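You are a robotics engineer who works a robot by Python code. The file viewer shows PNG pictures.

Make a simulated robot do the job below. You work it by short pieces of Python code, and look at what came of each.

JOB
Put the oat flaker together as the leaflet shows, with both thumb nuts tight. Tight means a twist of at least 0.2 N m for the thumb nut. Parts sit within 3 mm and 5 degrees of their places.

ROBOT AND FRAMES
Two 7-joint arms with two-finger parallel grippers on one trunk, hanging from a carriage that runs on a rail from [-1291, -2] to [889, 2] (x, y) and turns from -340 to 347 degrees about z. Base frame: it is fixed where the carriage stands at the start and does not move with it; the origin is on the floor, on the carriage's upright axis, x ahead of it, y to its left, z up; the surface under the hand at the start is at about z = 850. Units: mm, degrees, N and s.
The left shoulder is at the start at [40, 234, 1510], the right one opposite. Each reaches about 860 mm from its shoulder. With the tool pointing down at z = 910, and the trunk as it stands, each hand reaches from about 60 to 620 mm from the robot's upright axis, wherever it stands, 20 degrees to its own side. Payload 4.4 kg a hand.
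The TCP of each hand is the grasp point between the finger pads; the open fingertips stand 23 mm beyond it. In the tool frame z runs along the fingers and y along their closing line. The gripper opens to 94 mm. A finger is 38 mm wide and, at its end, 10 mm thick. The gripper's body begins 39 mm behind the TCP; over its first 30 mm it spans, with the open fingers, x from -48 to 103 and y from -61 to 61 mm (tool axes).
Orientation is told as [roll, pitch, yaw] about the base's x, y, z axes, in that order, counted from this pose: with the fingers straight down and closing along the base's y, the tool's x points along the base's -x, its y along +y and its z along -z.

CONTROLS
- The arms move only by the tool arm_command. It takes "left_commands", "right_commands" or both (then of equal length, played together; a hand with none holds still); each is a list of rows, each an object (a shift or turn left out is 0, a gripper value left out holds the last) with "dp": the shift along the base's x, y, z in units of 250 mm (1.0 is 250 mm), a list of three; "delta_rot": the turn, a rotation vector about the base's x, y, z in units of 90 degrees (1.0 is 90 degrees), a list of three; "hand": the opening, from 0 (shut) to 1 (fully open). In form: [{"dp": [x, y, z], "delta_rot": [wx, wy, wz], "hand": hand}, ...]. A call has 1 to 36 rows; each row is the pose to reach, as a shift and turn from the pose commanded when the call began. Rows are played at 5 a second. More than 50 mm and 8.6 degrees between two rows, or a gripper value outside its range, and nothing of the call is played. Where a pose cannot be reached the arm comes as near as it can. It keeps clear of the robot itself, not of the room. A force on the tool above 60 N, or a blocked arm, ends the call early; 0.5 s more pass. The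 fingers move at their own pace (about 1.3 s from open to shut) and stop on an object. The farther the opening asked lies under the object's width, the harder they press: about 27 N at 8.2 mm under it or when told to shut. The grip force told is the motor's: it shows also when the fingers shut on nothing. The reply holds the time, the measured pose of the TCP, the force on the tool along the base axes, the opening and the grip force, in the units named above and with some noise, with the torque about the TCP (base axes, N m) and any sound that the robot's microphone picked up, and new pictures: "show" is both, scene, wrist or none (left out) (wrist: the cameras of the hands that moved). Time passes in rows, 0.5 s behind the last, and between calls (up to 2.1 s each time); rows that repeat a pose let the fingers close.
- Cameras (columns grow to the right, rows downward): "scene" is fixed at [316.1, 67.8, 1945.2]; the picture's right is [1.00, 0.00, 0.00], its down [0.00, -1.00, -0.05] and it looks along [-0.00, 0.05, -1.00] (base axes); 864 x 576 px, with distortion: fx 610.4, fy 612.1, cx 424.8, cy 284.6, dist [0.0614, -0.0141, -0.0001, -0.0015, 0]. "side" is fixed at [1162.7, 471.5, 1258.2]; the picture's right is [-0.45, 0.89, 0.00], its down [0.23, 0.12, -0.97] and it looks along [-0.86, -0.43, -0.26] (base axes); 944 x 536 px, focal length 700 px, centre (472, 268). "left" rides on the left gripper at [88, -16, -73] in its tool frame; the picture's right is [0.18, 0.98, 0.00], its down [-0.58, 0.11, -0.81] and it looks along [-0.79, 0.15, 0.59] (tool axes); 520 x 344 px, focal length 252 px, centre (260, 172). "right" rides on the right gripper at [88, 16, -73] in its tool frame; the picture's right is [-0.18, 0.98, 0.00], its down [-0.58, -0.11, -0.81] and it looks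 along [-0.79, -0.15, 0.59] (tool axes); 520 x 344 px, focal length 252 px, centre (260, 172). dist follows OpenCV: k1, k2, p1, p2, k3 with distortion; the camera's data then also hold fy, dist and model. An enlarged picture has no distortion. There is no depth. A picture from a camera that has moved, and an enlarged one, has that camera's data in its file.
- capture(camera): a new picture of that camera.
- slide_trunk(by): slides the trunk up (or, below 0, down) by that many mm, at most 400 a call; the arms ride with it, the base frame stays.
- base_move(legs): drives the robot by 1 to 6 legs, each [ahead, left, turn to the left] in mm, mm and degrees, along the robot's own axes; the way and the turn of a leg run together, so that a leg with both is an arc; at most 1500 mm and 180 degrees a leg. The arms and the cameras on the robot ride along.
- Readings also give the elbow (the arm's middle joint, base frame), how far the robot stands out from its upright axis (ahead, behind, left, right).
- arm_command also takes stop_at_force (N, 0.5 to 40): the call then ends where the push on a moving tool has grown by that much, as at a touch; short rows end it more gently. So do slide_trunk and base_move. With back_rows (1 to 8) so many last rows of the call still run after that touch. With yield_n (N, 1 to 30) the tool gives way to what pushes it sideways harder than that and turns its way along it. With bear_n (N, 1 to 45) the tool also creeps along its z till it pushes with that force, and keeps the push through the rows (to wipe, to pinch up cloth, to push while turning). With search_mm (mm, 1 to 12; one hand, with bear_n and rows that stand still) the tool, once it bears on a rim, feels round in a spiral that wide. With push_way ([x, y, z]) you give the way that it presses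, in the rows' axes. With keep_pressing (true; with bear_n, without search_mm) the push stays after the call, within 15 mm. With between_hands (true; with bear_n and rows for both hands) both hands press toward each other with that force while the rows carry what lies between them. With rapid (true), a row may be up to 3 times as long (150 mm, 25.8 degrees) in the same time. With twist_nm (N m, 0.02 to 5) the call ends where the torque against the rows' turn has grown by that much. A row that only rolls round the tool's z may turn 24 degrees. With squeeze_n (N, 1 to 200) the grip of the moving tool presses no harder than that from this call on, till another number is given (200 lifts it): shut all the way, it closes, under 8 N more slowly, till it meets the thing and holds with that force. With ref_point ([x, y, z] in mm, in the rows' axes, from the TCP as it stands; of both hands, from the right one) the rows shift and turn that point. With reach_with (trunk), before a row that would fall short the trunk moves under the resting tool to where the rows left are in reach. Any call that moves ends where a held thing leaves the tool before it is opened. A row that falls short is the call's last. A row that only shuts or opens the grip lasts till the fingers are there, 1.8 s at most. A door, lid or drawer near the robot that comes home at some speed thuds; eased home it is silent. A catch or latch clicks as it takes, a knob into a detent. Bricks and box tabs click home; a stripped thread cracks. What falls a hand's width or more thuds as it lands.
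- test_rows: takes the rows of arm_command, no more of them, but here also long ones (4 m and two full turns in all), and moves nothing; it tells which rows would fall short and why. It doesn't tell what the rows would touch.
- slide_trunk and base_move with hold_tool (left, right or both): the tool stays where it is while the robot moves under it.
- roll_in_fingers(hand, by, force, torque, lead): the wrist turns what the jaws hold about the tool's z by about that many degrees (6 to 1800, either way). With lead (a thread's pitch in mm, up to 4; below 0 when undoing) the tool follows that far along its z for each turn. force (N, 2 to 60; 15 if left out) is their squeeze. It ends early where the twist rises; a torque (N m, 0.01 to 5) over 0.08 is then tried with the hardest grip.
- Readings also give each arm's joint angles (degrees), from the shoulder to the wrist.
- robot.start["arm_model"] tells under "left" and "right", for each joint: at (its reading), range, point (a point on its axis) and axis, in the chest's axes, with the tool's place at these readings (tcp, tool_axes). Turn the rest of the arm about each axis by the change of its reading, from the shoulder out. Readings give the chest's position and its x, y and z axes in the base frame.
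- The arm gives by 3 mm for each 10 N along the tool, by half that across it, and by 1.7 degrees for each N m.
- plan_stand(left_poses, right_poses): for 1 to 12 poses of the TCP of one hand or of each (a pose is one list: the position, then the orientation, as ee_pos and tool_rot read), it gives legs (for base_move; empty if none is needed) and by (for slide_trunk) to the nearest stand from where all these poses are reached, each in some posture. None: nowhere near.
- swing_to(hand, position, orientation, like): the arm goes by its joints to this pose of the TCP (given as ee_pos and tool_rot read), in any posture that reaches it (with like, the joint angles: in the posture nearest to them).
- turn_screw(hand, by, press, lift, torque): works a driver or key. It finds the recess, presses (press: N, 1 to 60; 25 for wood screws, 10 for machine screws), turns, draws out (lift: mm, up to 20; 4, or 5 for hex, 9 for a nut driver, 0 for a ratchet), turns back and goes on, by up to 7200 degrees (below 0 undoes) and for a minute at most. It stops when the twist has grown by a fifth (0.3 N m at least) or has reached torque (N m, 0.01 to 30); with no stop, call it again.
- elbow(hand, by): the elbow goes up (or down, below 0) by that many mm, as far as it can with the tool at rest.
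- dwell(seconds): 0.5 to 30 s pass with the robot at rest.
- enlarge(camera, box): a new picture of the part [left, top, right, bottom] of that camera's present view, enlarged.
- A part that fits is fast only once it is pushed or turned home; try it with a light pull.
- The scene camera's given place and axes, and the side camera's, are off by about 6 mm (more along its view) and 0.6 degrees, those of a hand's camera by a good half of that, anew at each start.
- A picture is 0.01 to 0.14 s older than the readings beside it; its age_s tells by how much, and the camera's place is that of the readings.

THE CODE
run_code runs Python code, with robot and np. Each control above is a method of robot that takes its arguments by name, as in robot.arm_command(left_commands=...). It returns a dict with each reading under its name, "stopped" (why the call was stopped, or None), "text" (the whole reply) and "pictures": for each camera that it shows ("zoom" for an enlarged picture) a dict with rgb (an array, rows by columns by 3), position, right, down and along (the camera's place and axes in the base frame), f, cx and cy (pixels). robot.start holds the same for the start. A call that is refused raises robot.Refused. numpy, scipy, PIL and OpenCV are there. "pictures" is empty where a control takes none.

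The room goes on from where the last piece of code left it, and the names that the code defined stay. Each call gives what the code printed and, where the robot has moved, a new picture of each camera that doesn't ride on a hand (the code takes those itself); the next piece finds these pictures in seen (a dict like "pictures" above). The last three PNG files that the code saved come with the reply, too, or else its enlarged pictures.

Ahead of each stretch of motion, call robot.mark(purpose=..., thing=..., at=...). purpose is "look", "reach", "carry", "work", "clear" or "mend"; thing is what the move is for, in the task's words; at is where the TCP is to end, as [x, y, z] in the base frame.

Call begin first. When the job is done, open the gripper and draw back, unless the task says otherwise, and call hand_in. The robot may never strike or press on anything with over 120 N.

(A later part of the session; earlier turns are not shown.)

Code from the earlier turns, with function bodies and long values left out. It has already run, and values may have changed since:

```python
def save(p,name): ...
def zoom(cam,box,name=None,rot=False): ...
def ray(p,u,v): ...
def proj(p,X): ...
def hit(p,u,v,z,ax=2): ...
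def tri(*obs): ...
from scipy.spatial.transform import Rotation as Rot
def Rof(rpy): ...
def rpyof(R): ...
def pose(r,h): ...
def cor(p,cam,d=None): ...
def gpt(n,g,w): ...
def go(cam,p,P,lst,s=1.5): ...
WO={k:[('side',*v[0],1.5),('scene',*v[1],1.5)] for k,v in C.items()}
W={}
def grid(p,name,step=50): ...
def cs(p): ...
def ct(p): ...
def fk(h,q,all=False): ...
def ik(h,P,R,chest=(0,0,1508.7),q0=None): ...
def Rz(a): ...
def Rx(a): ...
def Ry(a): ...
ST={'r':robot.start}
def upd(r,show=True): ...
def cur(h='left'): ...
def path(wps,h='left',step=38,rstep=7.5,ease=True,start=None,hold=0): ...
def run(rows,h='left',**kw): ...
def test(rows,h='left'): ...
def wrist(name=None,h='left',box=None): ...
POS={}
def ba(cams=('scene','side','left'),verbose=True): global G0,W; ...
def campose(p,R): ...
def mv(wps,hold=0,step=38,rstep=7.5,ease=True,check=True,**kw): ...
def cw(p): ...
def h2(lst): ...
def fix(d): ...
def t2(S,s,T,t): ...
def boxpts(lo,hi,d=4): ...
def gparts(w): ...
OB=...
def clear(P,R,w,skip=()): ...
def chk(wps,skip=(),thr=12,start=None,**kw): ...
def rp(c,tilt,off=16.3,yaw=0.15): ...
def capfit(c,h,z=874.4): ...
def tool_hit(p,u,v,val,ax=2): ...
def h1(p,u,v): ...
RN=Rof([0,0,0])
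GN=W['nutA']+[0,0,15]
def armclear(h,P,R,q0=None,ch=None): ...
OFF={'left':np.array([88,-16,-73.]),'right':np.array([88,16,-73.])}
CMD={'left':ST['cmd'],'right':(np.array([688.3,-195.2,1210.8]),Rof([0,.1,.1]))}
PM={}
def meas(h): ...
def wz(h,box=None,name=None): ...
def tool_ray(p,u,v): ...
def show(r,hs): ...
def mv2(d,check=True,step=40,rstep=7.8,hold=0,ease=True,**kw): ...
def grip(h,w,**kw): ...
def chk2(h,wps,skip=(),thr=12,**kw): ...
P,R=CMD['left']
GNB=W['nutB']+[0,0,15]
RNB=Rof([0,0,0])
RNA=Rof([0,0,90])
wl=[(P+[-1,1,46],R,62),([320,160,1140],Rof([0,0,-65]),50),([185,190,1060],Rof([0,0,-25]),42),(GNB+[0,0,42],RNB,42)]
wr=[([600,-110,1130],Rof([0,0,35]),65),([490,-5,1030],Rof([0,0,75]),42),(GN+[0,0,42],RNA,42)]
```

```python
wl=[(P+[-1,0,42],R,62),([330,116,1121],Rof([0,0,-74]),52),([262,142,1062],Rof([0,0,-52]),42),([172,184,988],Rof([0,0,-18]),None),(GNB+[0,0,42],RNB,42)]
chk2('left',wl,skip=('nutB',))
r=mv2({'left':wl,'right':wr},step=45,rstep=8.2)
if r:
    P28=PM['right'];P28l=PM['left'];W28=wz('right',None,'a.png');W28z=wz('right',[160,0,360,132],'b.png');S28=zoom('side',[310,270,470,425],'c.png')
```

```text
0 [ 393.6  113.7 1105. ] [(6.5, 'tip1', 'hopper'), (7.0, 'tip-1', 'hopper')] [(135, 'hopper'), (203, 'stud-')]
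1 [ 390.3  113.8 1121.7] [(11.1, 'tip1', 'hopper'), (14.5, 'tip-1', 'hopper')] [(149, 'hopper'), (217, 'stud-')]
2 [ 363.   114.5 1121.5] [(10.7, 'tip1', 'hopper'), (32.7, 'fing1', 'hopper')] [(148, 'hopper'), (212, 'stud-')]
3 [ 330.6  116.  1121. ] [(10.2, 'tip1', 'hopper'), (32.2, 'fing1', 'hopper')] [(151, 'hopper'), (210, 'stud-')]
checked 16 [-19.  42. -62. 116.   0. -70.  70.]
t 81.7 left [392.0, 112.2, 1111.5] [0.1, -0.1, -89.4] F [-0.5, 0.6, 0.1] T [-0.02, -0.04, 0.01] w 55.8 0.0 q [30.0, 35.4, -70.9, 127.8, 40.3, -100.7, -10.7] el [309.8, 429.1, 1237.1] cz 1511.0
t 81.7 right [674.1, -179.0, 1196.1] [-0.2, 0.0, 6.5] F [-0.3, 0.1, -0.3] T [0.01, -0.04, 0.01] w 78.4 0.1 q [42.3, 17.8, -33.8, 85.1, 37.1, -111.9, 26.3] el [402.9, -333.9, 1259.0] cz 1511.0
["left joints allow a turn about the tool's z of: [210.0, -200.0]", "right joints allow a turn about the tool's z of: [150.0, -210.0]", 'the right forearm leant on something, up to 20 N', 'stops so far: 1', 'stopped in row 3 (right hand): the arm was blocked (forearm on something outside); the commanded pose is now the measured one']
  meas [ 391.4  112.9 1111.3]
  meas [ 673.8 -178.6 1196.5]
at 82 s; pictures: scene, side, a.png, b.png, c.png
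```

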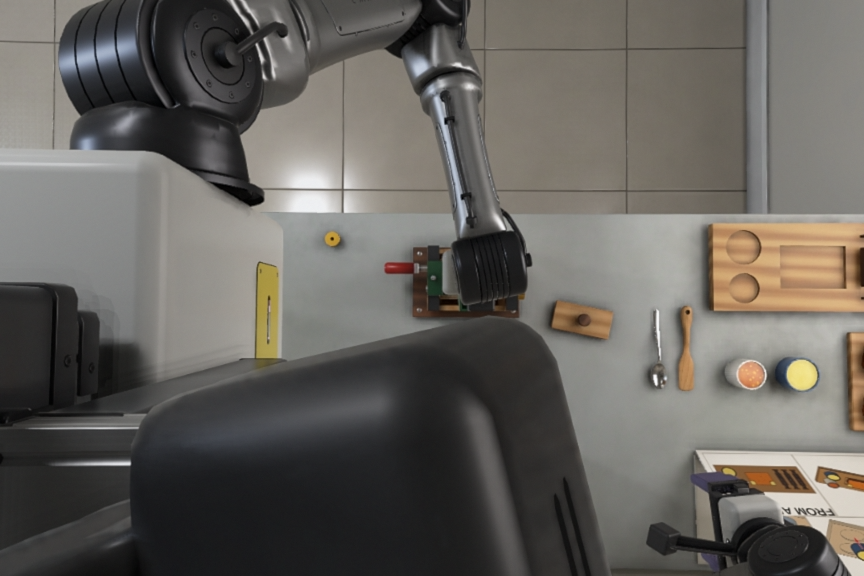

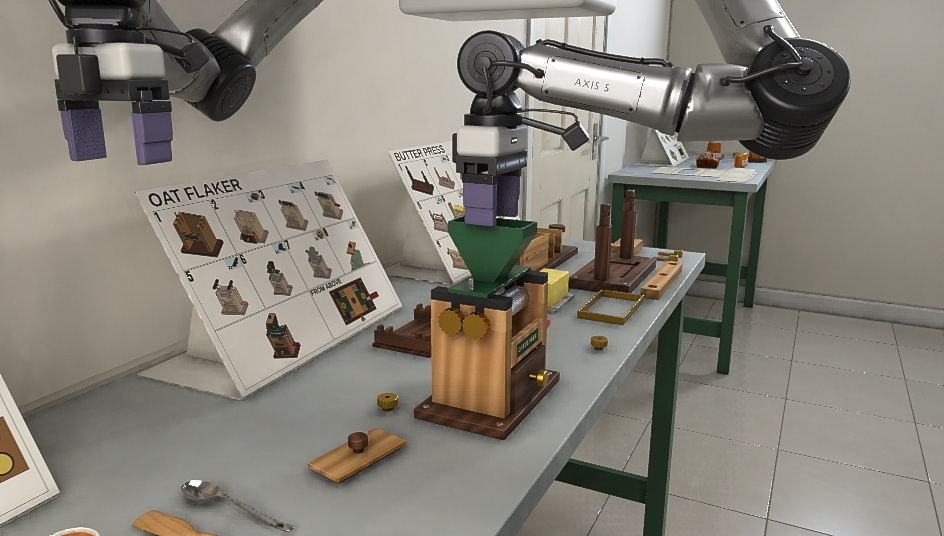

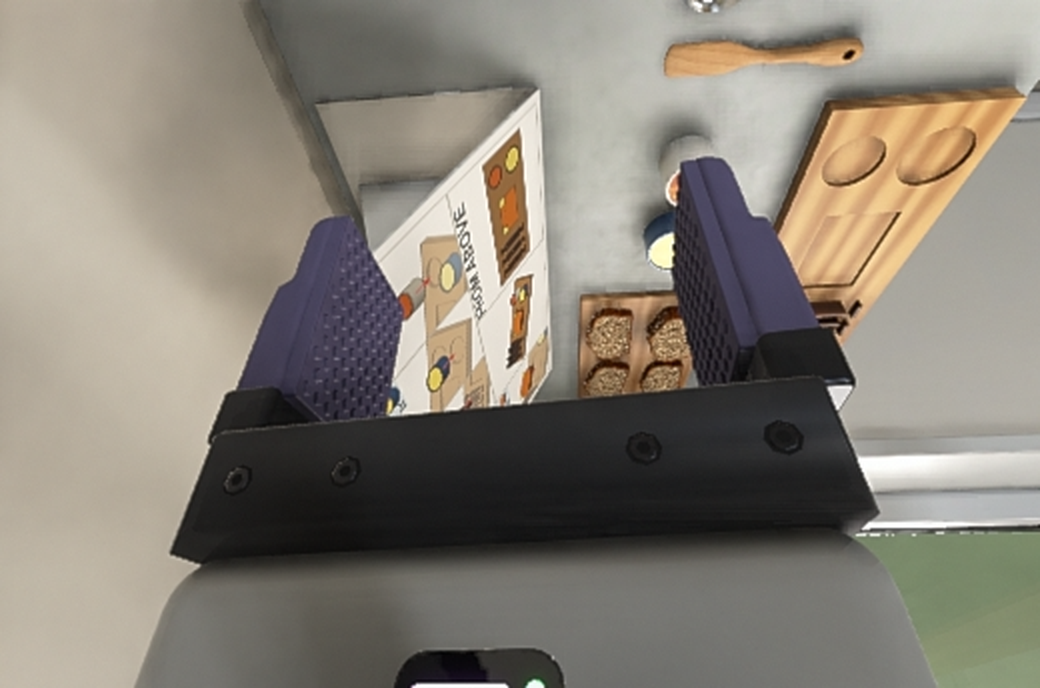

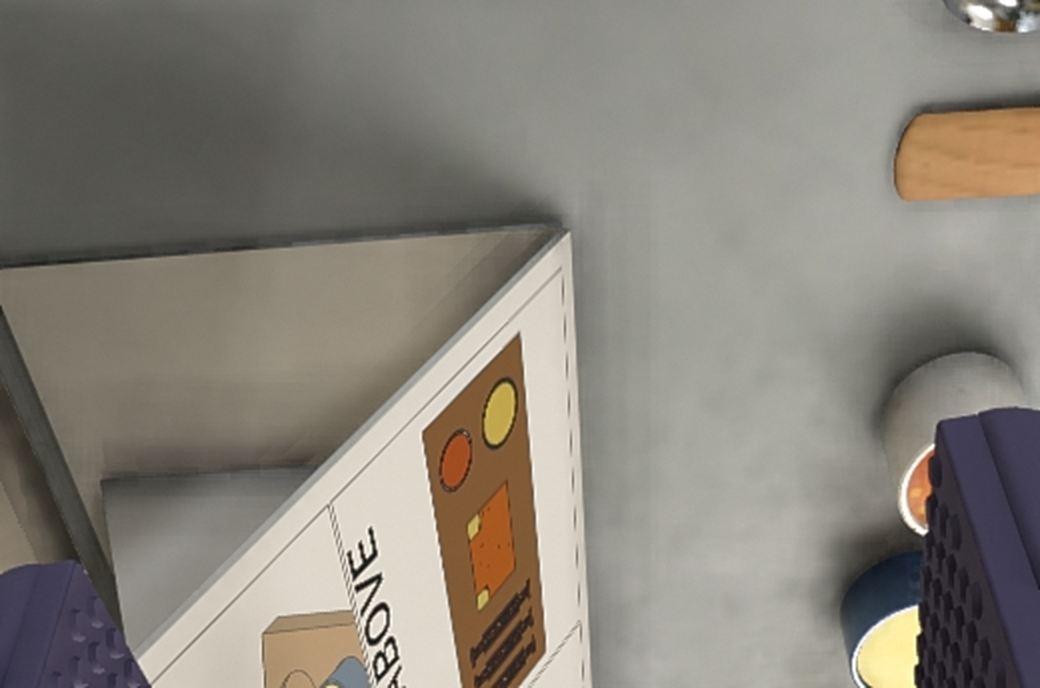

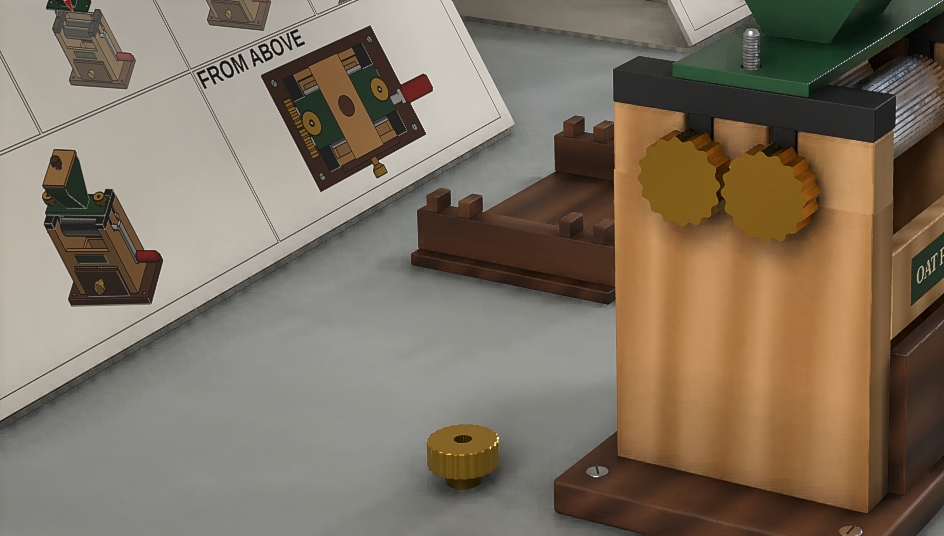

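```python
def jac(h,q):
    p0,R0=fk(h,q);J=np.zeros((6,7))
    for i in range(7):
        d=np.array(q,float);d[i]+=.01;p,R=fk(h,d);J[:,i]=np.r_[p-p0,200*Rot.from_matrix(R@R0.T).as_rotvec()]/.01
    return J
def nullv(h,q):
    n=np.linalg.svd(jac(h,q))[2][-1];return n*np.sign(-n[2])
def swivel(h,q):
    pts=fk(h,q,True)[2];s,e,w=pts[1],pts[3],pts[5];a=(w-s)/np.linalg.norm(w-s);v=(e-s)-((e-s)@a)*a
    out=np.array([0,1. if h=='left' else -1,0]);dn=np.array([0,0,-1.]);dn=dn-(dn@a)*a;dn/=np.linalg.norm(dn);o=np.cross(a,dn);o*=1 if h=='left' else -1
    return round(float(np.degrees(np.arctan2(v@o,v@dn))),1)
def sim(h,q,qend,n=40,via=None):
    q=np.array(q,float);p0,R0=fk(h,q);p1,R1=fk(h,qend);rv=Rot.from_matrix(R1@R0.T).as_rotvec()
    for t in np.linspace(0,1,n+1)[1:]:
        P=p0+(p1-p0)*t;R=Rot.from_rotvec(rv*t).as_matrix()@R0
        for _ in range(2):
            p,r=fk(h,q);q+=np.linalg.pinv(jac(h,q))@np.r_[P-p,200*Rot.from_matrix(R@r.T).as_rotvec()]
    return q
H=[[47.9,36.8,-51.4,90.8,57.2,-99.0,39.9],[34.8,-2.5,-59.4,51.4,41.8,-79.1,70.2],[35.3,-10.6,-58.8,29.7,41.4,-66.6,62.1],[30.2,8.2,-55.8,73.2,42.0,-87.2,83.4],[-7.9,39.7,-28.0,91.9,45.8,-62.0,108.8],[-5.2,27.9,-34.2,95.4,31.9,-68.4,120.2],[7.3,0.6,-82.1,88.3,7.2,-88.6,81.8],[6.6,-0.7,-81.9,79.9,6.4,-81.6,80.8],[6.8,43.5,-53.2,109.8,73.3,-43.3,30.6],[6.9,41.5,-54.9,102.9,77.2,-40.6,23.2],[3.6,10.6,-77.7,98.8,5.9,-89.2,77.9],[3.1,9.5,-77.5,90.3,5.3,-81.9,77.0],[1.9,45.7,-46.9,104.7,96.8,-42.2,6.4],[2.0,42.0,-46.7,96.5,100.4,-45.3,-1.5],[-5.5,40.2,-62.0,114.3,12.6,-76.2,51.3],[-4.8,37.9,-63.0,105.1,12.4,-69.0,50.6],[33.1,33.4,-71.4,112.9,41.8,-91.6,-19.0],[31.3,32.5,-72.8,107.5,39.4,-86.8,-21.4],[-3.9,41.6,-92.8,115.7,-6.2,-74.6,13.6],[-2.9,39.2,-93.6,107.7,-5.3,-68.4,14.5],[22.6,37.1,-76.4,128.2,30.8,-95.7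,-8.5],[21.0,36.5,-77.7,122.4,28.4,-90.3,-10.4],[41.0,20.1,-66.3,63.7,47.7,-72.8,-47.1],[39.6,15.0,-66.8,51.4,46.6,-65.8,-51.4],[29.7,35.5,-71.4,126.4,39.6,-99.7,-11.5],[28.4,35.4,-72.4,123.3,37.7,-96.1,-13.0],[30.0,35.4,-70.9,127.8,40.3,-100.7,-10.7]]
for a,b in zip(H[:-1],H[1:]):
    s=sim('left',a,b,16);print(swivel('left',a),'->',swivel('left',b),'minnorm',swivel('left',s),'diff along null',round(float((np.array(b)-s)@nullv('left',b)),1),fk('left',b,True)[2][3].round(0))
a=[42.7,15.3,-27.6,82.6,32.3,-114.7,26.7];b=[42.3,17.8,-33.8,85.1,37.1,-111.9,26.3];s=sim('right',a,b,8);print(s,swivel('right',a),swivel('right',b),swivel('right',s),fk('right',s,True)[2][3])
print(ST['r']['stands out'])
```

```text
60.6 -> 37.1 minnorm 37.5 diff along null -0.5 [ 266.  191. -297.]
37.1 -> 34.5 minnorm 35.3 diff along null -1.0 [ 263.  139. -287.]
34.5 -> 37.8 minnorm 37.1 diff along null 1.0 [ 244.  262. -315.]
37.8 -> 67.9 minnorm 70.0 diff along null -3.3 [  26.  462. -298.]
67.9 -> 42.6 minnorm 42.7 diff along null -0.2 [  35.  394. -340.]
42.6 -> 11.1 minnorm 12.4 diff along null -1.9 [  92.  207. -371.]
11.1 -> 10.3 minnorm 11.0 diff along null -0.9 [  87.  199. -371.]
10.3 -> 64.3 minnorm 76.8 diff along null -24.1 [  93.  474. -285.]
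64.3 -> 65.0 minnorm 64.3 diff along null 1.2 [  94.  463. -293.]
65.0 -> 9.9 minnorm 3.5 diff along null 9.4 [  70.  273. -373.]
9.9 -> 9.3 minnorm 9.9 diff along null -0.8 [  67.  266. -374.]
9.3 -> 70.7 minnorm 84.4 diff along null -28.1 [  71.  486. -277.]
70.7 -> 69.1 minnorm 69.2 diff along null -0.3 [  72.  468. -293.]
69.1 -> 45.0 minnorm 46.4 diff along null -2.6 [  26.  455. -304.]
45.0 -> 46.7 minnorm 46.2 diff along null 0.9 [  28.  442. -313.]
46.7 -> 60.3 minnorm 63.1 diff along null -4.9 [ 228.  416. -270.]
60.3 -> 60.7 minnorm 60.7 diff along null -0.1 [ 220.  410. -279.]
60.7 -> -28.2 minnorm -30.5 diff along null 4.6 [  18.  460. -300.]
-28.2 -> -27.6 minnorm -28.4 diff along null 1.4 [  22.  447. -309.]
-27.6 -> 53.5 minnorm 56.5 diff along null -5.6 [ 169.  436. -290.]
53.5 -> 53.5 minnorm 53.6 diff along null -0.1 [ 161.  433. -296.]
53.5 -> 62.2 minnorm 64.2 diff along null -3.0 [ 287.  336. -265.]
62.2 -> 61.4 minnorm 61.8 diff along null -0.5 [ 285.  304. -277.]
61.4 -> 56.8 minnorm 55.5 diff along null 2.4 [ 208.  428. -275.]
56.8 -> 57.0 minnorm 57.0 diff along null -0.0 [ 202.  427. -279.]
57.0 -> 56.4 minnorm 56.4 diff along null 0.0 [ 210.  427. -274.]
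[  40.7   15.4  -29.8   85.1   32.8 -113.8   23.4] 30.1 35.8 31.2 [ 298.8 -318.5 -259.1]
[629.0, 94.0, 502.0, 412.0]
at 82 s; pictures: none, as the robot has not moved
```

```python
def simrows(h,rows,push=0.):
    q=np.array(ST['r'][h+'_joint angles'],float);ch=np.array(ST['r']['chest position']);p0,R0=fk(h,q);out=[]
    for r in rows:
        P=p0+250*np.array(r['dp']);R=Rot.from_rotvec(np.array(r['delta_rot'])*np.pi/2).as_matrix()@R0
        n=nullv(h,q);n=n*np.sign(swivel(h,q+2*n)-swivel(h,q-2*n))
        if abs(q[5])>98: q=q+push*n
        for _ in range(4):
            p,rr=fk(h,q);q=q+np.linalg.pinv(jac(h,q))@np.r_[P-p,200*Rot.from_matrix(R@rr.T).as_rotvec()]
        out.append((P+ch,fk(h,q,True)[2][3]+ch,q.copy()))
    return out
Pr,Rr=CMD['right']
wr=[([680,-105,1135],Rr,70),([625,-20,1065],Rof([0,0,22]),55),([510,3,1010],Rof([0,0,65]),42),(GN+[0,0,42],RNA,42)]
rows=path(wr,h='right',start=(Pr,Rr,ST['handright']),step=45,rstep=8.2)
for push in (0,6):
    print(push)
    for P_,e,q in simrows('right',rows,push): print('  ',P_.round(0),e.round(0),q.round(0))
ST['handright']=78.4;ST['handleft']=55.8
chk2('right',wr,step=45,rstep=8.2)
```

```text
0
   [ 677. -163. 1182.] [ 403. -319. 1258.] [  42.   16.  -35.   83.   36. -110.   27.]
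   [ 679. -132. 1156.] [ 404. -296. 1253.] [  42.   12.  -37.   78.   33. -106.   28.]
   [ 679. -102. 1131.] [ 404. -273. 1248.] [  42.    9.  -39.   74.   31. -103.   28.]
   [ 666.  -68. 1105.] [ 398. -253. 1240.] [ 40.   6. -42.  72.  30. -99.  28.]
   [ 644.  -37. 1081.] [ 387. -240. 1230.] [ 38.   4. -46.  71.  29. -97.  25.]
   [ 622.  -21. 1063.] [ 377. -237. 1221.] [ 36.   4. -48.  73.  29. -96.  21.]
   [ 601.  -15. 1052.] [ 367. -243. 1213.] [ 34.   5. -51.  76.  29. -95.  18.]
   [ 579.  -10. 1044.] [ 357. -250. 1206.] [ 33.   6. -53.  79.  29. -95.  14.]
   [ 557.   -7. 1036.] [ 348. -258. 1200.] [ 31.   8. -56.  82.  30. -94.   9.]
   [ 536.   -4. 1029.] [ 341. -266. 1196.] [ 30.   9. -59.  85.  30. -94.   4.]
   [ 519.   -1. 1019.] [ 336. -272. 1194.] [ 30.  10. -62.  86.  31. -93.  -1.]
   [ 506.    2. 1006.] [ 333. -275. 1193.] [ 29.  10. -65.  86.  31. -90.  -6.]
   [496.   4. 985.] [ 331. -274. 1191.] [ 29.  11. -68.  84.  31. -87. -12.]
   [487.   7. 957.] [ 328. -271. 1189.] [ 29.  10. -70.  80.  31. -82. -19.]
   [482.   8. 935.] [ 327. -265. 1188.] [ 29.   9. -73.  76.  31. -79. -24.]
   [481.   9. 924.] [ 327. -261. 1187.] [ 29.   9. -74.  74.  31. -77. -27.]
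6
   [ 677. -163. 1182.] [ 406. -329. 1266.] [  44.   18.  -38.   83.   39. -108.   29.]
   [ 679. -132. 1156.] [ 413. -314. 1267.] [  45.   16.  -44.   78.   40. -103.   32.]
   [ 679. -102. 1131.] [ 419. -298. 1269.] [ 46.  13. -50.  74.  41. -98.  34.]
   [ 666.  -68. 1105.] [ 421. -283. 1268.] [ 47.  11. -56.  72.  43. -94.  35.]
   [ 644.  -37. 1081.] [ 413. -268. 1257.] [ 45.   9. -59.  71.  41. -92.  33.]
   [ 622.  -21. 1063.] [ 404. -264. 1248.] [ 43.   9. -62.  73.  41. -90.  29.]
   [ 601.  -15. 1052.] [ 397. -269. 1240.] [ 42.   9. -64.  76.  41. -90.  26.]
   [ 579.  -10. 1044.] [ 389. -275. 1234.] [ 40.  11. -66.  79.  40. -89.  22.]
   [ 557.   -7. 1036.] [ 383. -282. 1230.] [ 39.  12. -69.  82.  40. -89.  17.]
   [ 536.   -4. 1029.] [ 378. -288. 1226.] [ 39.  13. -72.  85.  40. -88.  13.]
   [ 519.   -1. 1019.] [ 374. -291. 1224.] [ 38.  13. -74.  86.  40. -87.   8.]
   [ 506.    2. 1006.] [ 371. -291. 1222.] [ 38.  13. -77.  86.  40. -85.   2.]
   [496.   4. 985.] [ 368. -288. 1219.] [ 37.  13. -80.  84.  40. -81.  -4.]
   [487.   7. 957.] [ 365. -281. 1215.] [ 37.  12. -83.  80.  39. -77. -11.]
   [482.   8. 935.] [ 362. -273. 1212.] [ 36.  11. -85.  76.  39. -74. -17.]
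   [481.   9. 924.] [ 361. -269. 1210.] [ 36.  10. -86.  74.  39. -72. -20.]
14 [483.2  10.3 934.6] [(8.4, 'box', 'wall+'), (8.6, 'box', 'cap+')] [(42, 'leaflet'), (47, 'hopper')]
15 [481.5  11.  923.7] [(7.1, 'box', 'cap+'), (7.1, 'box', 'wall+')] [(44, 'leaflet'), (45, 'hopper')]
checked 16 [ 30.   9. -75.  73.  32. -76. -26.]
at 82 s; pictures: none, as the robot has not moved
```

```python
wr=[([682,-100,1130],Rr,70),([635,-15,1035],Rof([0,0,24]),55),([540,3,965],Rof([0,0,62]),42),([492,9,940],Rof([0,0,84]),42),(GN+[0,0,40],RNA,42)]
rows=path(wr,h='right',start=(Pr,Rr,ST['handright']),step=45,rstep=8.2)
for push in (0,6):
    o=simrows('right',rows,push);print(push,[e.round(0).tolist() for _,e,_ in o][::2],min(np.hypot(e[1]+328,e[2]-1115) for _,e,_ in o))
chk2('right',wr,step=45,rstep=8.2)
P,R=CMD['left']
wl=[([386,114,1123],R,56),([330,116,1121],Rof([0,0,-74]),52),([262,142,1062],Rof([0,0,-52]),42),([172,184,988],Rof([0,0,-18]),None),(GNB+[0,0,42],RNB,42)]
chk2('left',wl,skip=('nutB',),step=45,rstep=8.2)
robot.mark(purpose='reach',thing='thumb nuts',at=GN.tolist())
r=mv2({'left':wl,'right':wr},step=45,rstep=8.2)
if r:
    P28=PM['right'];P28l=PM['left'];W28=wz('right',None,'a.png');W28z=wz('right',[160,0,360,132],'b.png');S28=zoom('side',[310,270,470,425],'c.png')
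```

```text
0 [[403.0, -318.0, 1259.0], [405.0, -271.0, 1249.0], [394.0, -233.0, 1235.0], [375.0, -224.0, 1220.0], [357.0, -235.0, 1206.0], [342.0, -247.0, 1195.0], [331.0, -258.0, 1190.0], [325.0, -261.0, 1186.0]] 97.47355307036936
6 [[407.0, -329.0, 1266.0], [420.0, -296.0, 1270.0], [410.0, -253.0, 1253.0], [394.0, -242.0, 1236.0], [378.0, -250.0, 1223.0], [365.0, -260.0, 1213.0], [357.0, -269.0, 1208.0], [351.0, -269.0, 1203.0]] 106.2838540401977
14 [485.9  10.1 930.8] [(10.3, 'box', 'wall+'), (10.7, 'box', 'cap+')] [(42, 'leaflet'), (49, 'hopper')]
15 [481.5  11.  921.7] [(7.1, 'box', 'cap+'), (7.1, 'box', 'wall+')] [(43, 'leaflet'), (45, 'hopper')]
checked 16 [ 29.   8. -73.  73.  30. -77. -27.]
1 [ 360.7  115.  1122.5] [(11.7, 'tip1', 'hopper'), (33.7, 'fing1', 'hopper')] [(149, 'hopper'), (214, 'stud-')]
2 [ 336.3  115.7 1121.4] [(10.6, 'tip1', 'hopper'), (32.6, 'fing1', 'hopper')] [(151, 'hopper'), (211, 'stud-')]
checked 16 [-18.  43. -63. 116.   0. -70.  71.]
t 85.4 left [155.1, 190.1, 924.6] [0.1, 0.2, -0.2] F [-0.2, 0.1, -0.1] T [0.0, 0.0, -0.02] w 42.5 0.0 q [-19.2, 42.5, -62.5, 115.8, 0.3, -70.2, 69.7] el [54.2, 465.9, 1229.0] cz 1512.4
t 85.4 right [480.6, 11.0, 921.3] [0.2, 0.1, 89.9] F [-1.1, 0.6, -0.5] T [-0.01, 0.02, 0.01] w 42.1 0.1 q [29.8, 8.6, -75.3, 73.3, 32.0, -75.9, -25.5] el [333.2, -260.7, 1191.3] cz 1512.4
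["left joints allow a turn about the tool's z of: [300.0, -170.0]", "right joints allow a turn about the tool's z of: [170.0, -170.0]", 'stops so far: 1']
  rows 16 meas-cmd [-0.8 -0.4  1.1]
  rows 16 meas-cmd [-1.2  0.  -0. ]
at 85 s; pictures: scene, side, a.png, b.png, c.png
```

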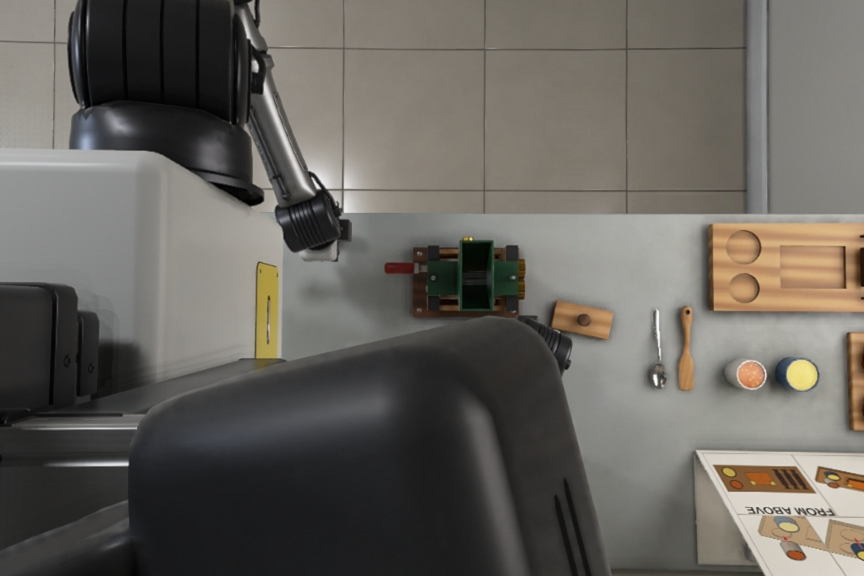

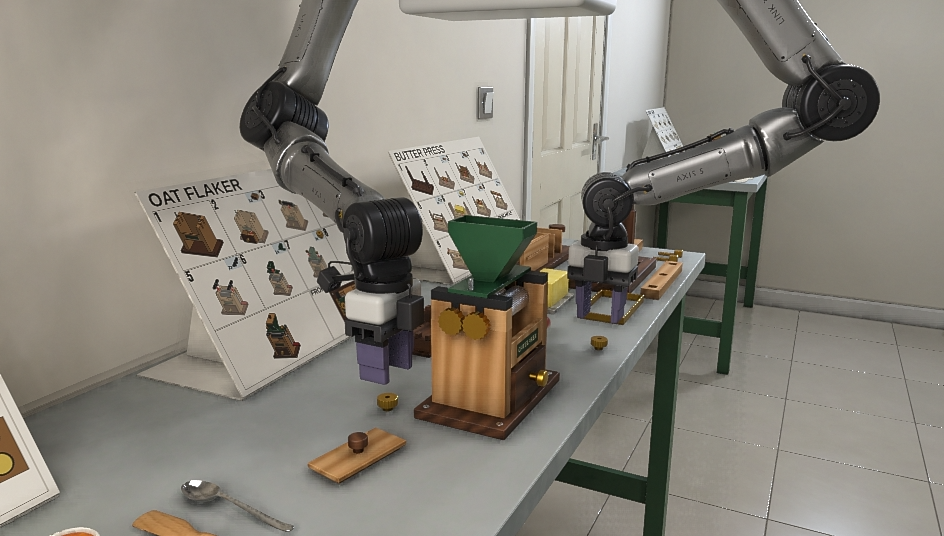

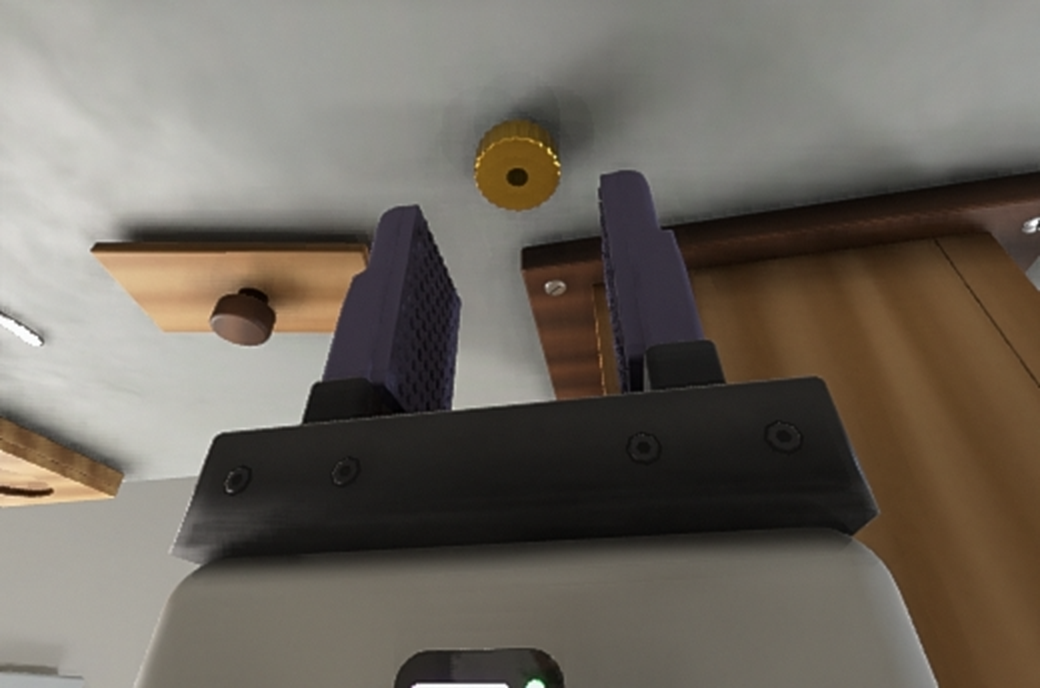

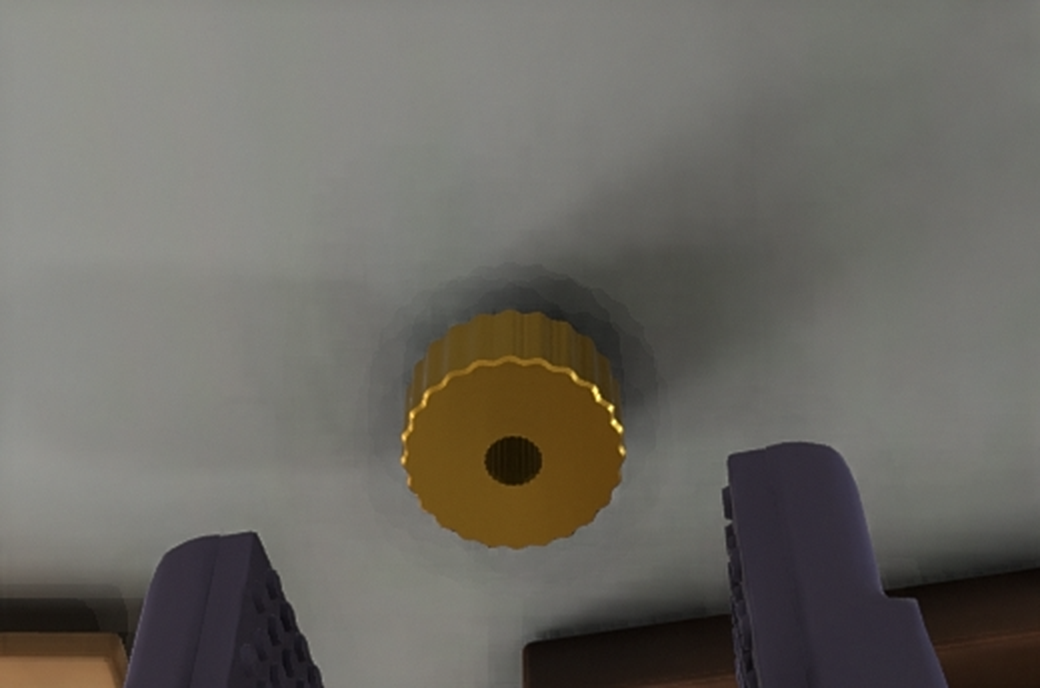

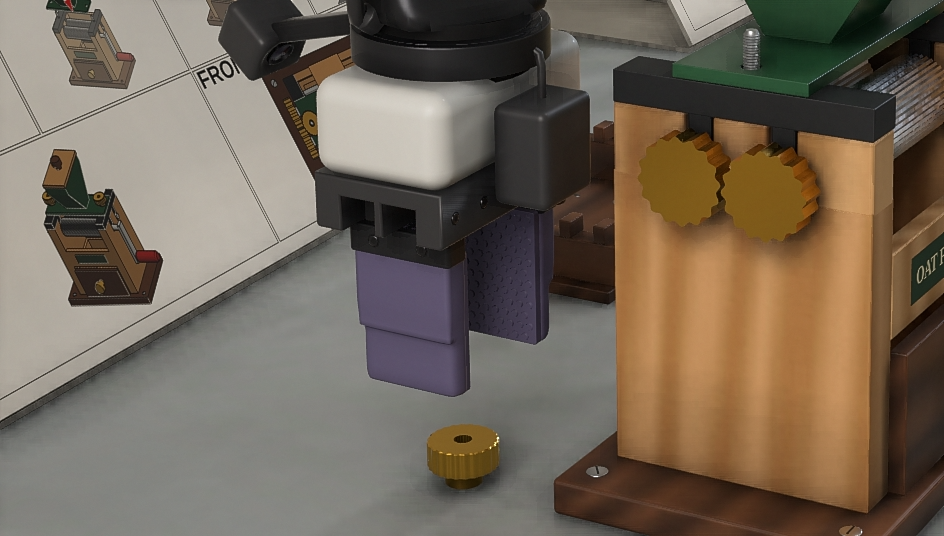

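```python
go('right',W28,P28,h2([(('rail',1,-1,'b'),237,480),(('rail',1,-1,'a'),345,471),(('rail',1,1,'a'),644,447),(('rail',1,1,'b'),784,436)]),.8)
go('right',W28z,P28,h2([(('tip',1,-1),254,533),(('tip',1,1),729,456)]),2)
go('side',S28,P28,[(('kn',1,-1),374,241),(('rail',-1,-1,'b'),454,218),(('rail',-1,-1,'a'),484,203),(('tip',-1,1),537,344)],1.5)
WO['nutA']+=[('right',W28z,513.5/2,461/2,.8),('side',S28,463,439,1)];WO['scr+-']+=[('right',W28,555/2,289/2,.7),('side',S28,597,471,1)];WO['scr--'].append(('right',W28,1033/2,225/2,1));WO['lid knob'].append(('right',W28,241/2,326/2,1.2))
ba(('scene','side','left','right'),verbose=False);print(P28[0]+POS[id(P28)],W['nutA'],W['stud+'],W['stud-'],W['nutB'],W['lid knob'])
W28l=wz('left',[160,0,360,132],'a.png');S28l=zoom('side',[540,260,680,360],'b.png')
```

```text
side ('tip', -1, -1) [ 5.7 -0.6]
cost 38.7 397
scene [7.27, 0.92, -0.05, -0.44, -0.14, -0.36]
side [0.87, 1.03, -0.84, -0.14, 0.05, -0.18]
left [5.18, 1.95, 3.82, -0.13, 0.06, 0.11]
right [0.13, 1.37, -5.65, 0.07, 0.11, 0.04]
[480.5  10.3 921.7] [481.5  11.  866.6] [ 453.8  115.4 1029.2] [ 333.8  114.8 1029.3] [156.  190.  866.7] [598.7  49.8 877.5]
at 85 s; pictures: a.png, b.png
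```

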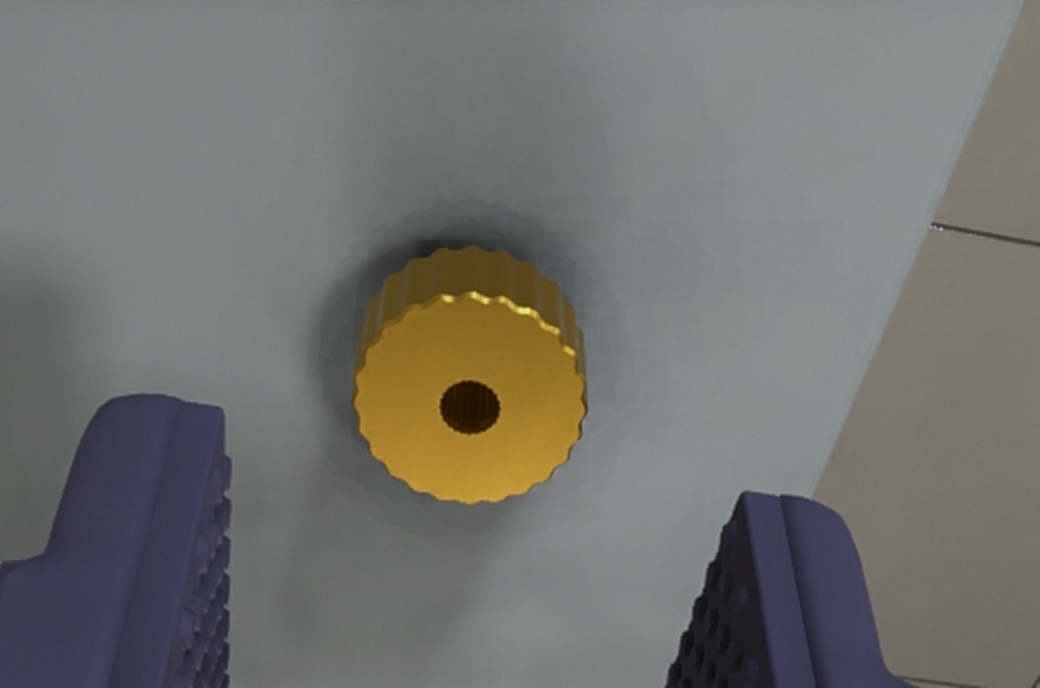

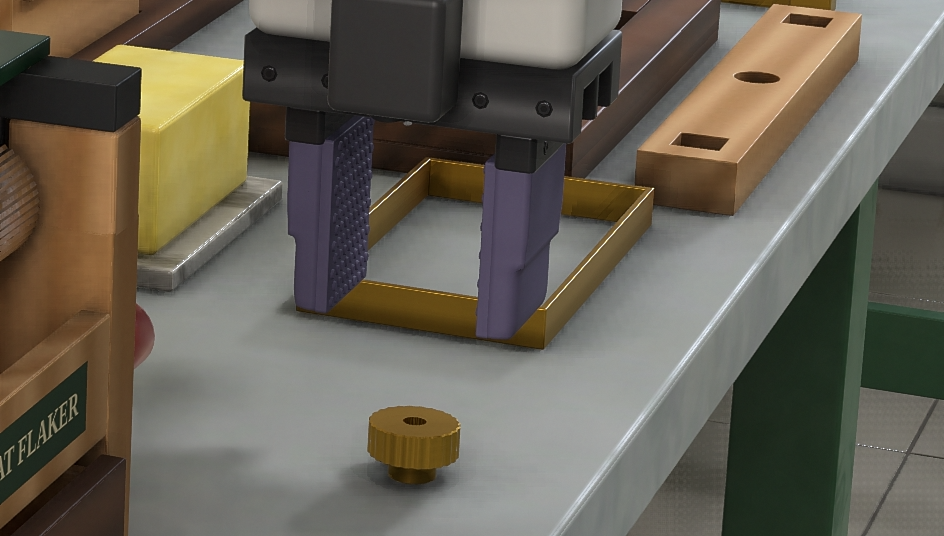

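```python
CMD['right']=(P28[0]+POS[id(P28)],P28[1])
robot.mark(purpose='reach',thing='thumb nut',at=(W['nutA']+[0,0,15]).tolist())
r=mv2({'right':[(W['nutA']+[0,0,15],RNA,36)]},step=22)
r=grip('right',0)
P29=PM['right'];W29=wz('right',[180,60,340,166],'a.png');S29=zoom('side',[340,340,450,425],'b.png')
```

```text
t 86.6 right [481.3, 10.1, 881.5] [0.2, 0.1, 89.8] F [-0.5, 0.1, -0.1] T [0.03, -0.01, 0.0] w 36.3 0.1 q [28.8, 5.3, -75.7, 63.0, 31.5, -69.1, -28.6] el [327.1, -242.0, 1186.9] cz 1512.4
["right joints allow a turn about the tool's z of: [170.0, -170.0]", 'stops so far: 1']
  rows 4 meas-cmd [-0.1 -0.2 -0.1]
t 87.3 right [481.3, 10.0, 881.5] [0.1, -0.3, 89.8] F [-0.1, 0.5, 0.9] T [0.01, -0.02, 0.0] w 24.9 26.7 q [28.7, 5.5, -75.5, 63.2, 31.7, -68.7, -28.8] el [325.9, -239.8, 1184.4] cz 1512.4
["right joints allow a turn about the tool's z of: [170.0, -170.0]", 'stops so far: 1']
at 87 s; pictures: scene, side, a.png, b.png
```

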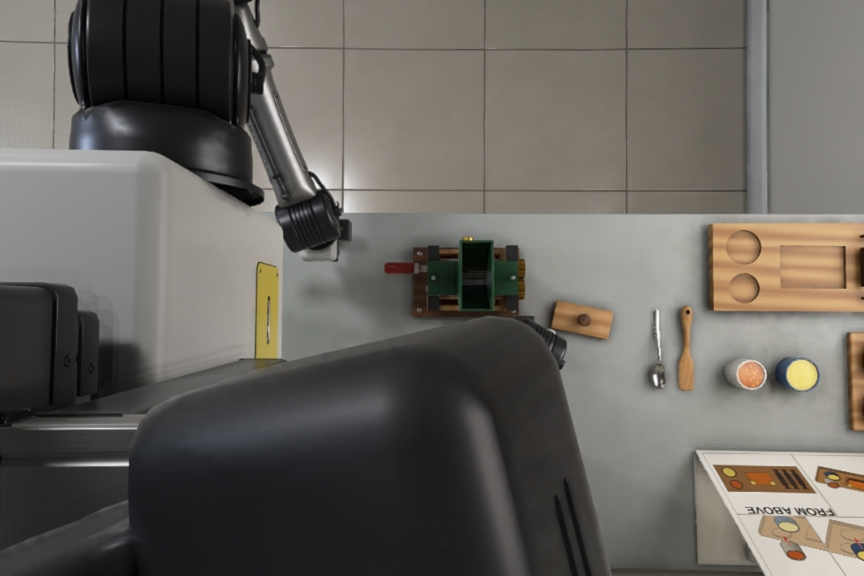

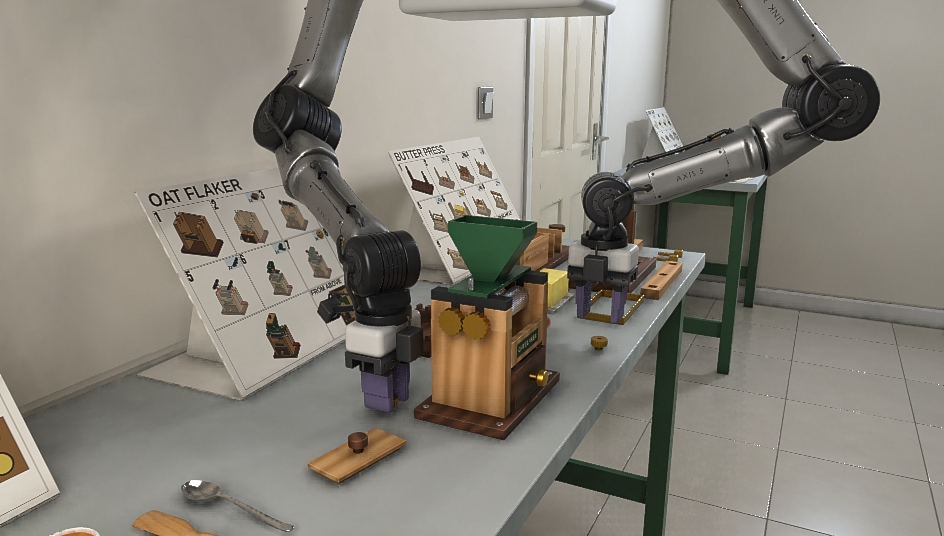

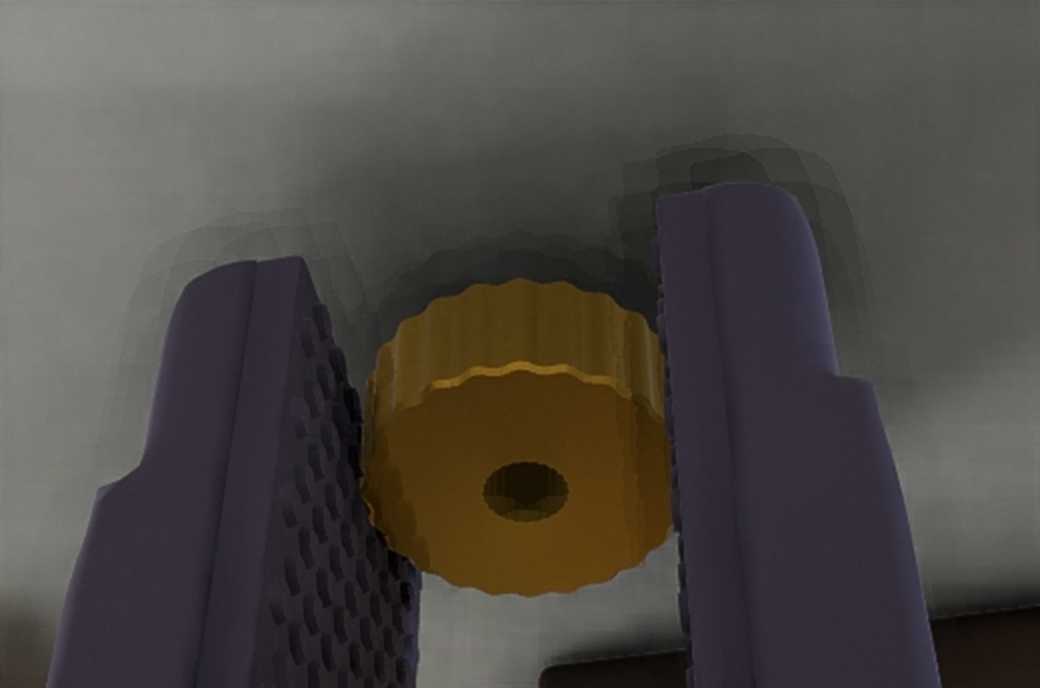

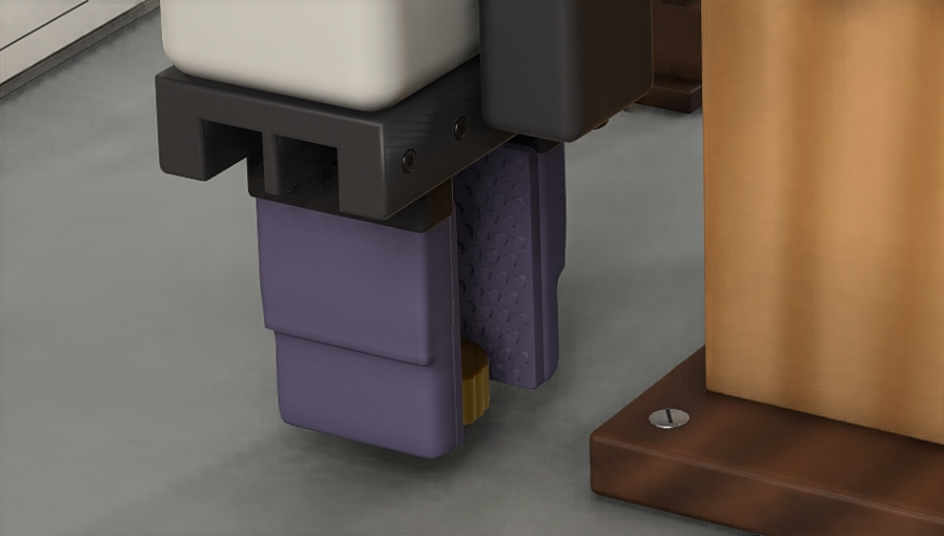

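```python
for z in (14.5,15,15.5): print(tool_hit(W29,526/2,491/2,z),tool_hit(W29,524/2,363/2,z),tool_hit(W29,528/2,596/2,z),tool_hit(W29,362/2,480/2,z))
ST['held']=25;sp=W['stud+']
wr=[([488,9,935],Rof([0,0,93]),None),([510,40,1020],Rof([0,0,122]),None),([495,100,1080],Rof([0,0,165]),None),([458,115,1082],Rof([0,0,195]),None),([sp[0],sp[1],1065],Rof([0,0,205]),None)]
rows=path(wr,h='right',start=(*CMD['right'],0),step=45,rstep=8.2)
for push in (0,6):
    o=simrows('right',rows,push);print(push,[e.round(0).tolist() for _,e,_ in o][::2],min(np.hypot(e[1]+328,e[2]-1115) for _,e,_ in o),o[-1][2])
chk2('right',wr,step=45,rstep=8.2,skip=('nutA',))
```

```text
[-0.5  0.4 14.5] [12.5  2.7 14.5] [-13.   -1.7  14.5] [  3.1 -12.   14.5]
[-1.   0.3 15. ] [12.   2.6 15. ] [-13.6  -1.8  15. ] [  2.6 -12.2  15. ]
[-1.5  0.3 15.5] [11.6  2.5 15.5] [-14.2  -1.9  15.5] [  2.1 -12.3  15.5]
0 [[331.0, -253.0, 1190.0], [352.0, -272.0, 1205.0], [378.0, -266.0, 1224.0], [397.0, -256.0, 1240.0], [413.0, -242.0, 1255.0], [425.0, -226.0, 1268.0], [431.0, -217.0, 1277.0], [435.0, -211.0, 1281.0], [438.0, -208.0, 1287.0], [437.0, -206.0, 1285.0]] 101.63108611314826 [  53.2    0.4  -96.2   87.2   53.6  -83.5 -113.6]
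6 [[331.0, -253.0, 1190.0], [352.0, -272.0, 1205.0], [378.0, -266.0, 1224.0], [397.0, -256.0, 1240.0], [413.0, -242.0, 1255.0], [425.0, -226.0, 1268.0], [431.0, -217.0, 1277.0], [435.0, -211.0, 1281.0], [438.0, -208.0, 1287.0], [437.0, -206.0, 1285.0]] 101.63108611314826 [  53.2    0.4  -96.2   87.2   53.6  -83.5 -113.6]
0 [483.9   9.6 904.5] [(8.8, 'wrist', 'cap+'), (8.8, 'wrist', 'wall+')] [(43, 'cap+'), (48, 'hopper')]
1 [488.7   9.1 938.6] [(11.3, 'box', 'wall+'), (11.5, 'box', 'cap+')] [(45, 'leaflet'), (53, 'hopper')]
2 [494.8  12.7 963.9] [(11.4, 'box', 'cap+'), (15.9, 'box', 'wall+')] [(48, 'leaflet'), (62, 'hopper')]
17 [ 454.5  115.4 1070.5] [(8.8, 'fing1', 'hopper'), (10.2, 'tip1', 'hopper')] [(111, 'hopper'), (151, 'leaflet')]
18 [ 453.8  115.4 1065. ] [(7.3, 'kn1', 'hopper'), (7.5, 'fing1', 'hopper')] [(106, 'hopper'), (152, 'leaflet')]
checked 19 [  53.    0.  -96.   87.   53.  -83. -114.]
at 87 s; pictures: none, as the robot has not moved
```

```python
robot.mark(purpose='carry',thing='thumb nut',at=[sp[0],sp[1],1058])
r=mv2({'right':wr},step=45,rstep=8.2)
P30=PM['right'];W30=wz('right',[150,0,370,180],'a.png');S30=zoom('side',[425,225,520,305],'b.png');T30=zoom('scene',[450,228,594,324],'c.png')
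```

```text
t 91.5 right [455.0, 114.4, 1065.4] [0.1, -0.2, -155.0] F [-0.7, 0.1, -0.8] T [0.03, -0.01, -0.03] w 24.9 26.9 q [53.5, 0.5, -96.6, 87.5, 53.7, -83.1, -113.4] el [438.2, -203.0, 1286.8] cz 1512.7
["right joints allow a turn about the tool's z of: [200.0, -70.0]", 'stops so far: 1']
  rows 19 meas-cmd [ 0.7 -1.4  0.3]
at 92 s; pictures: scene, side, a.png, b.png, c.png
```

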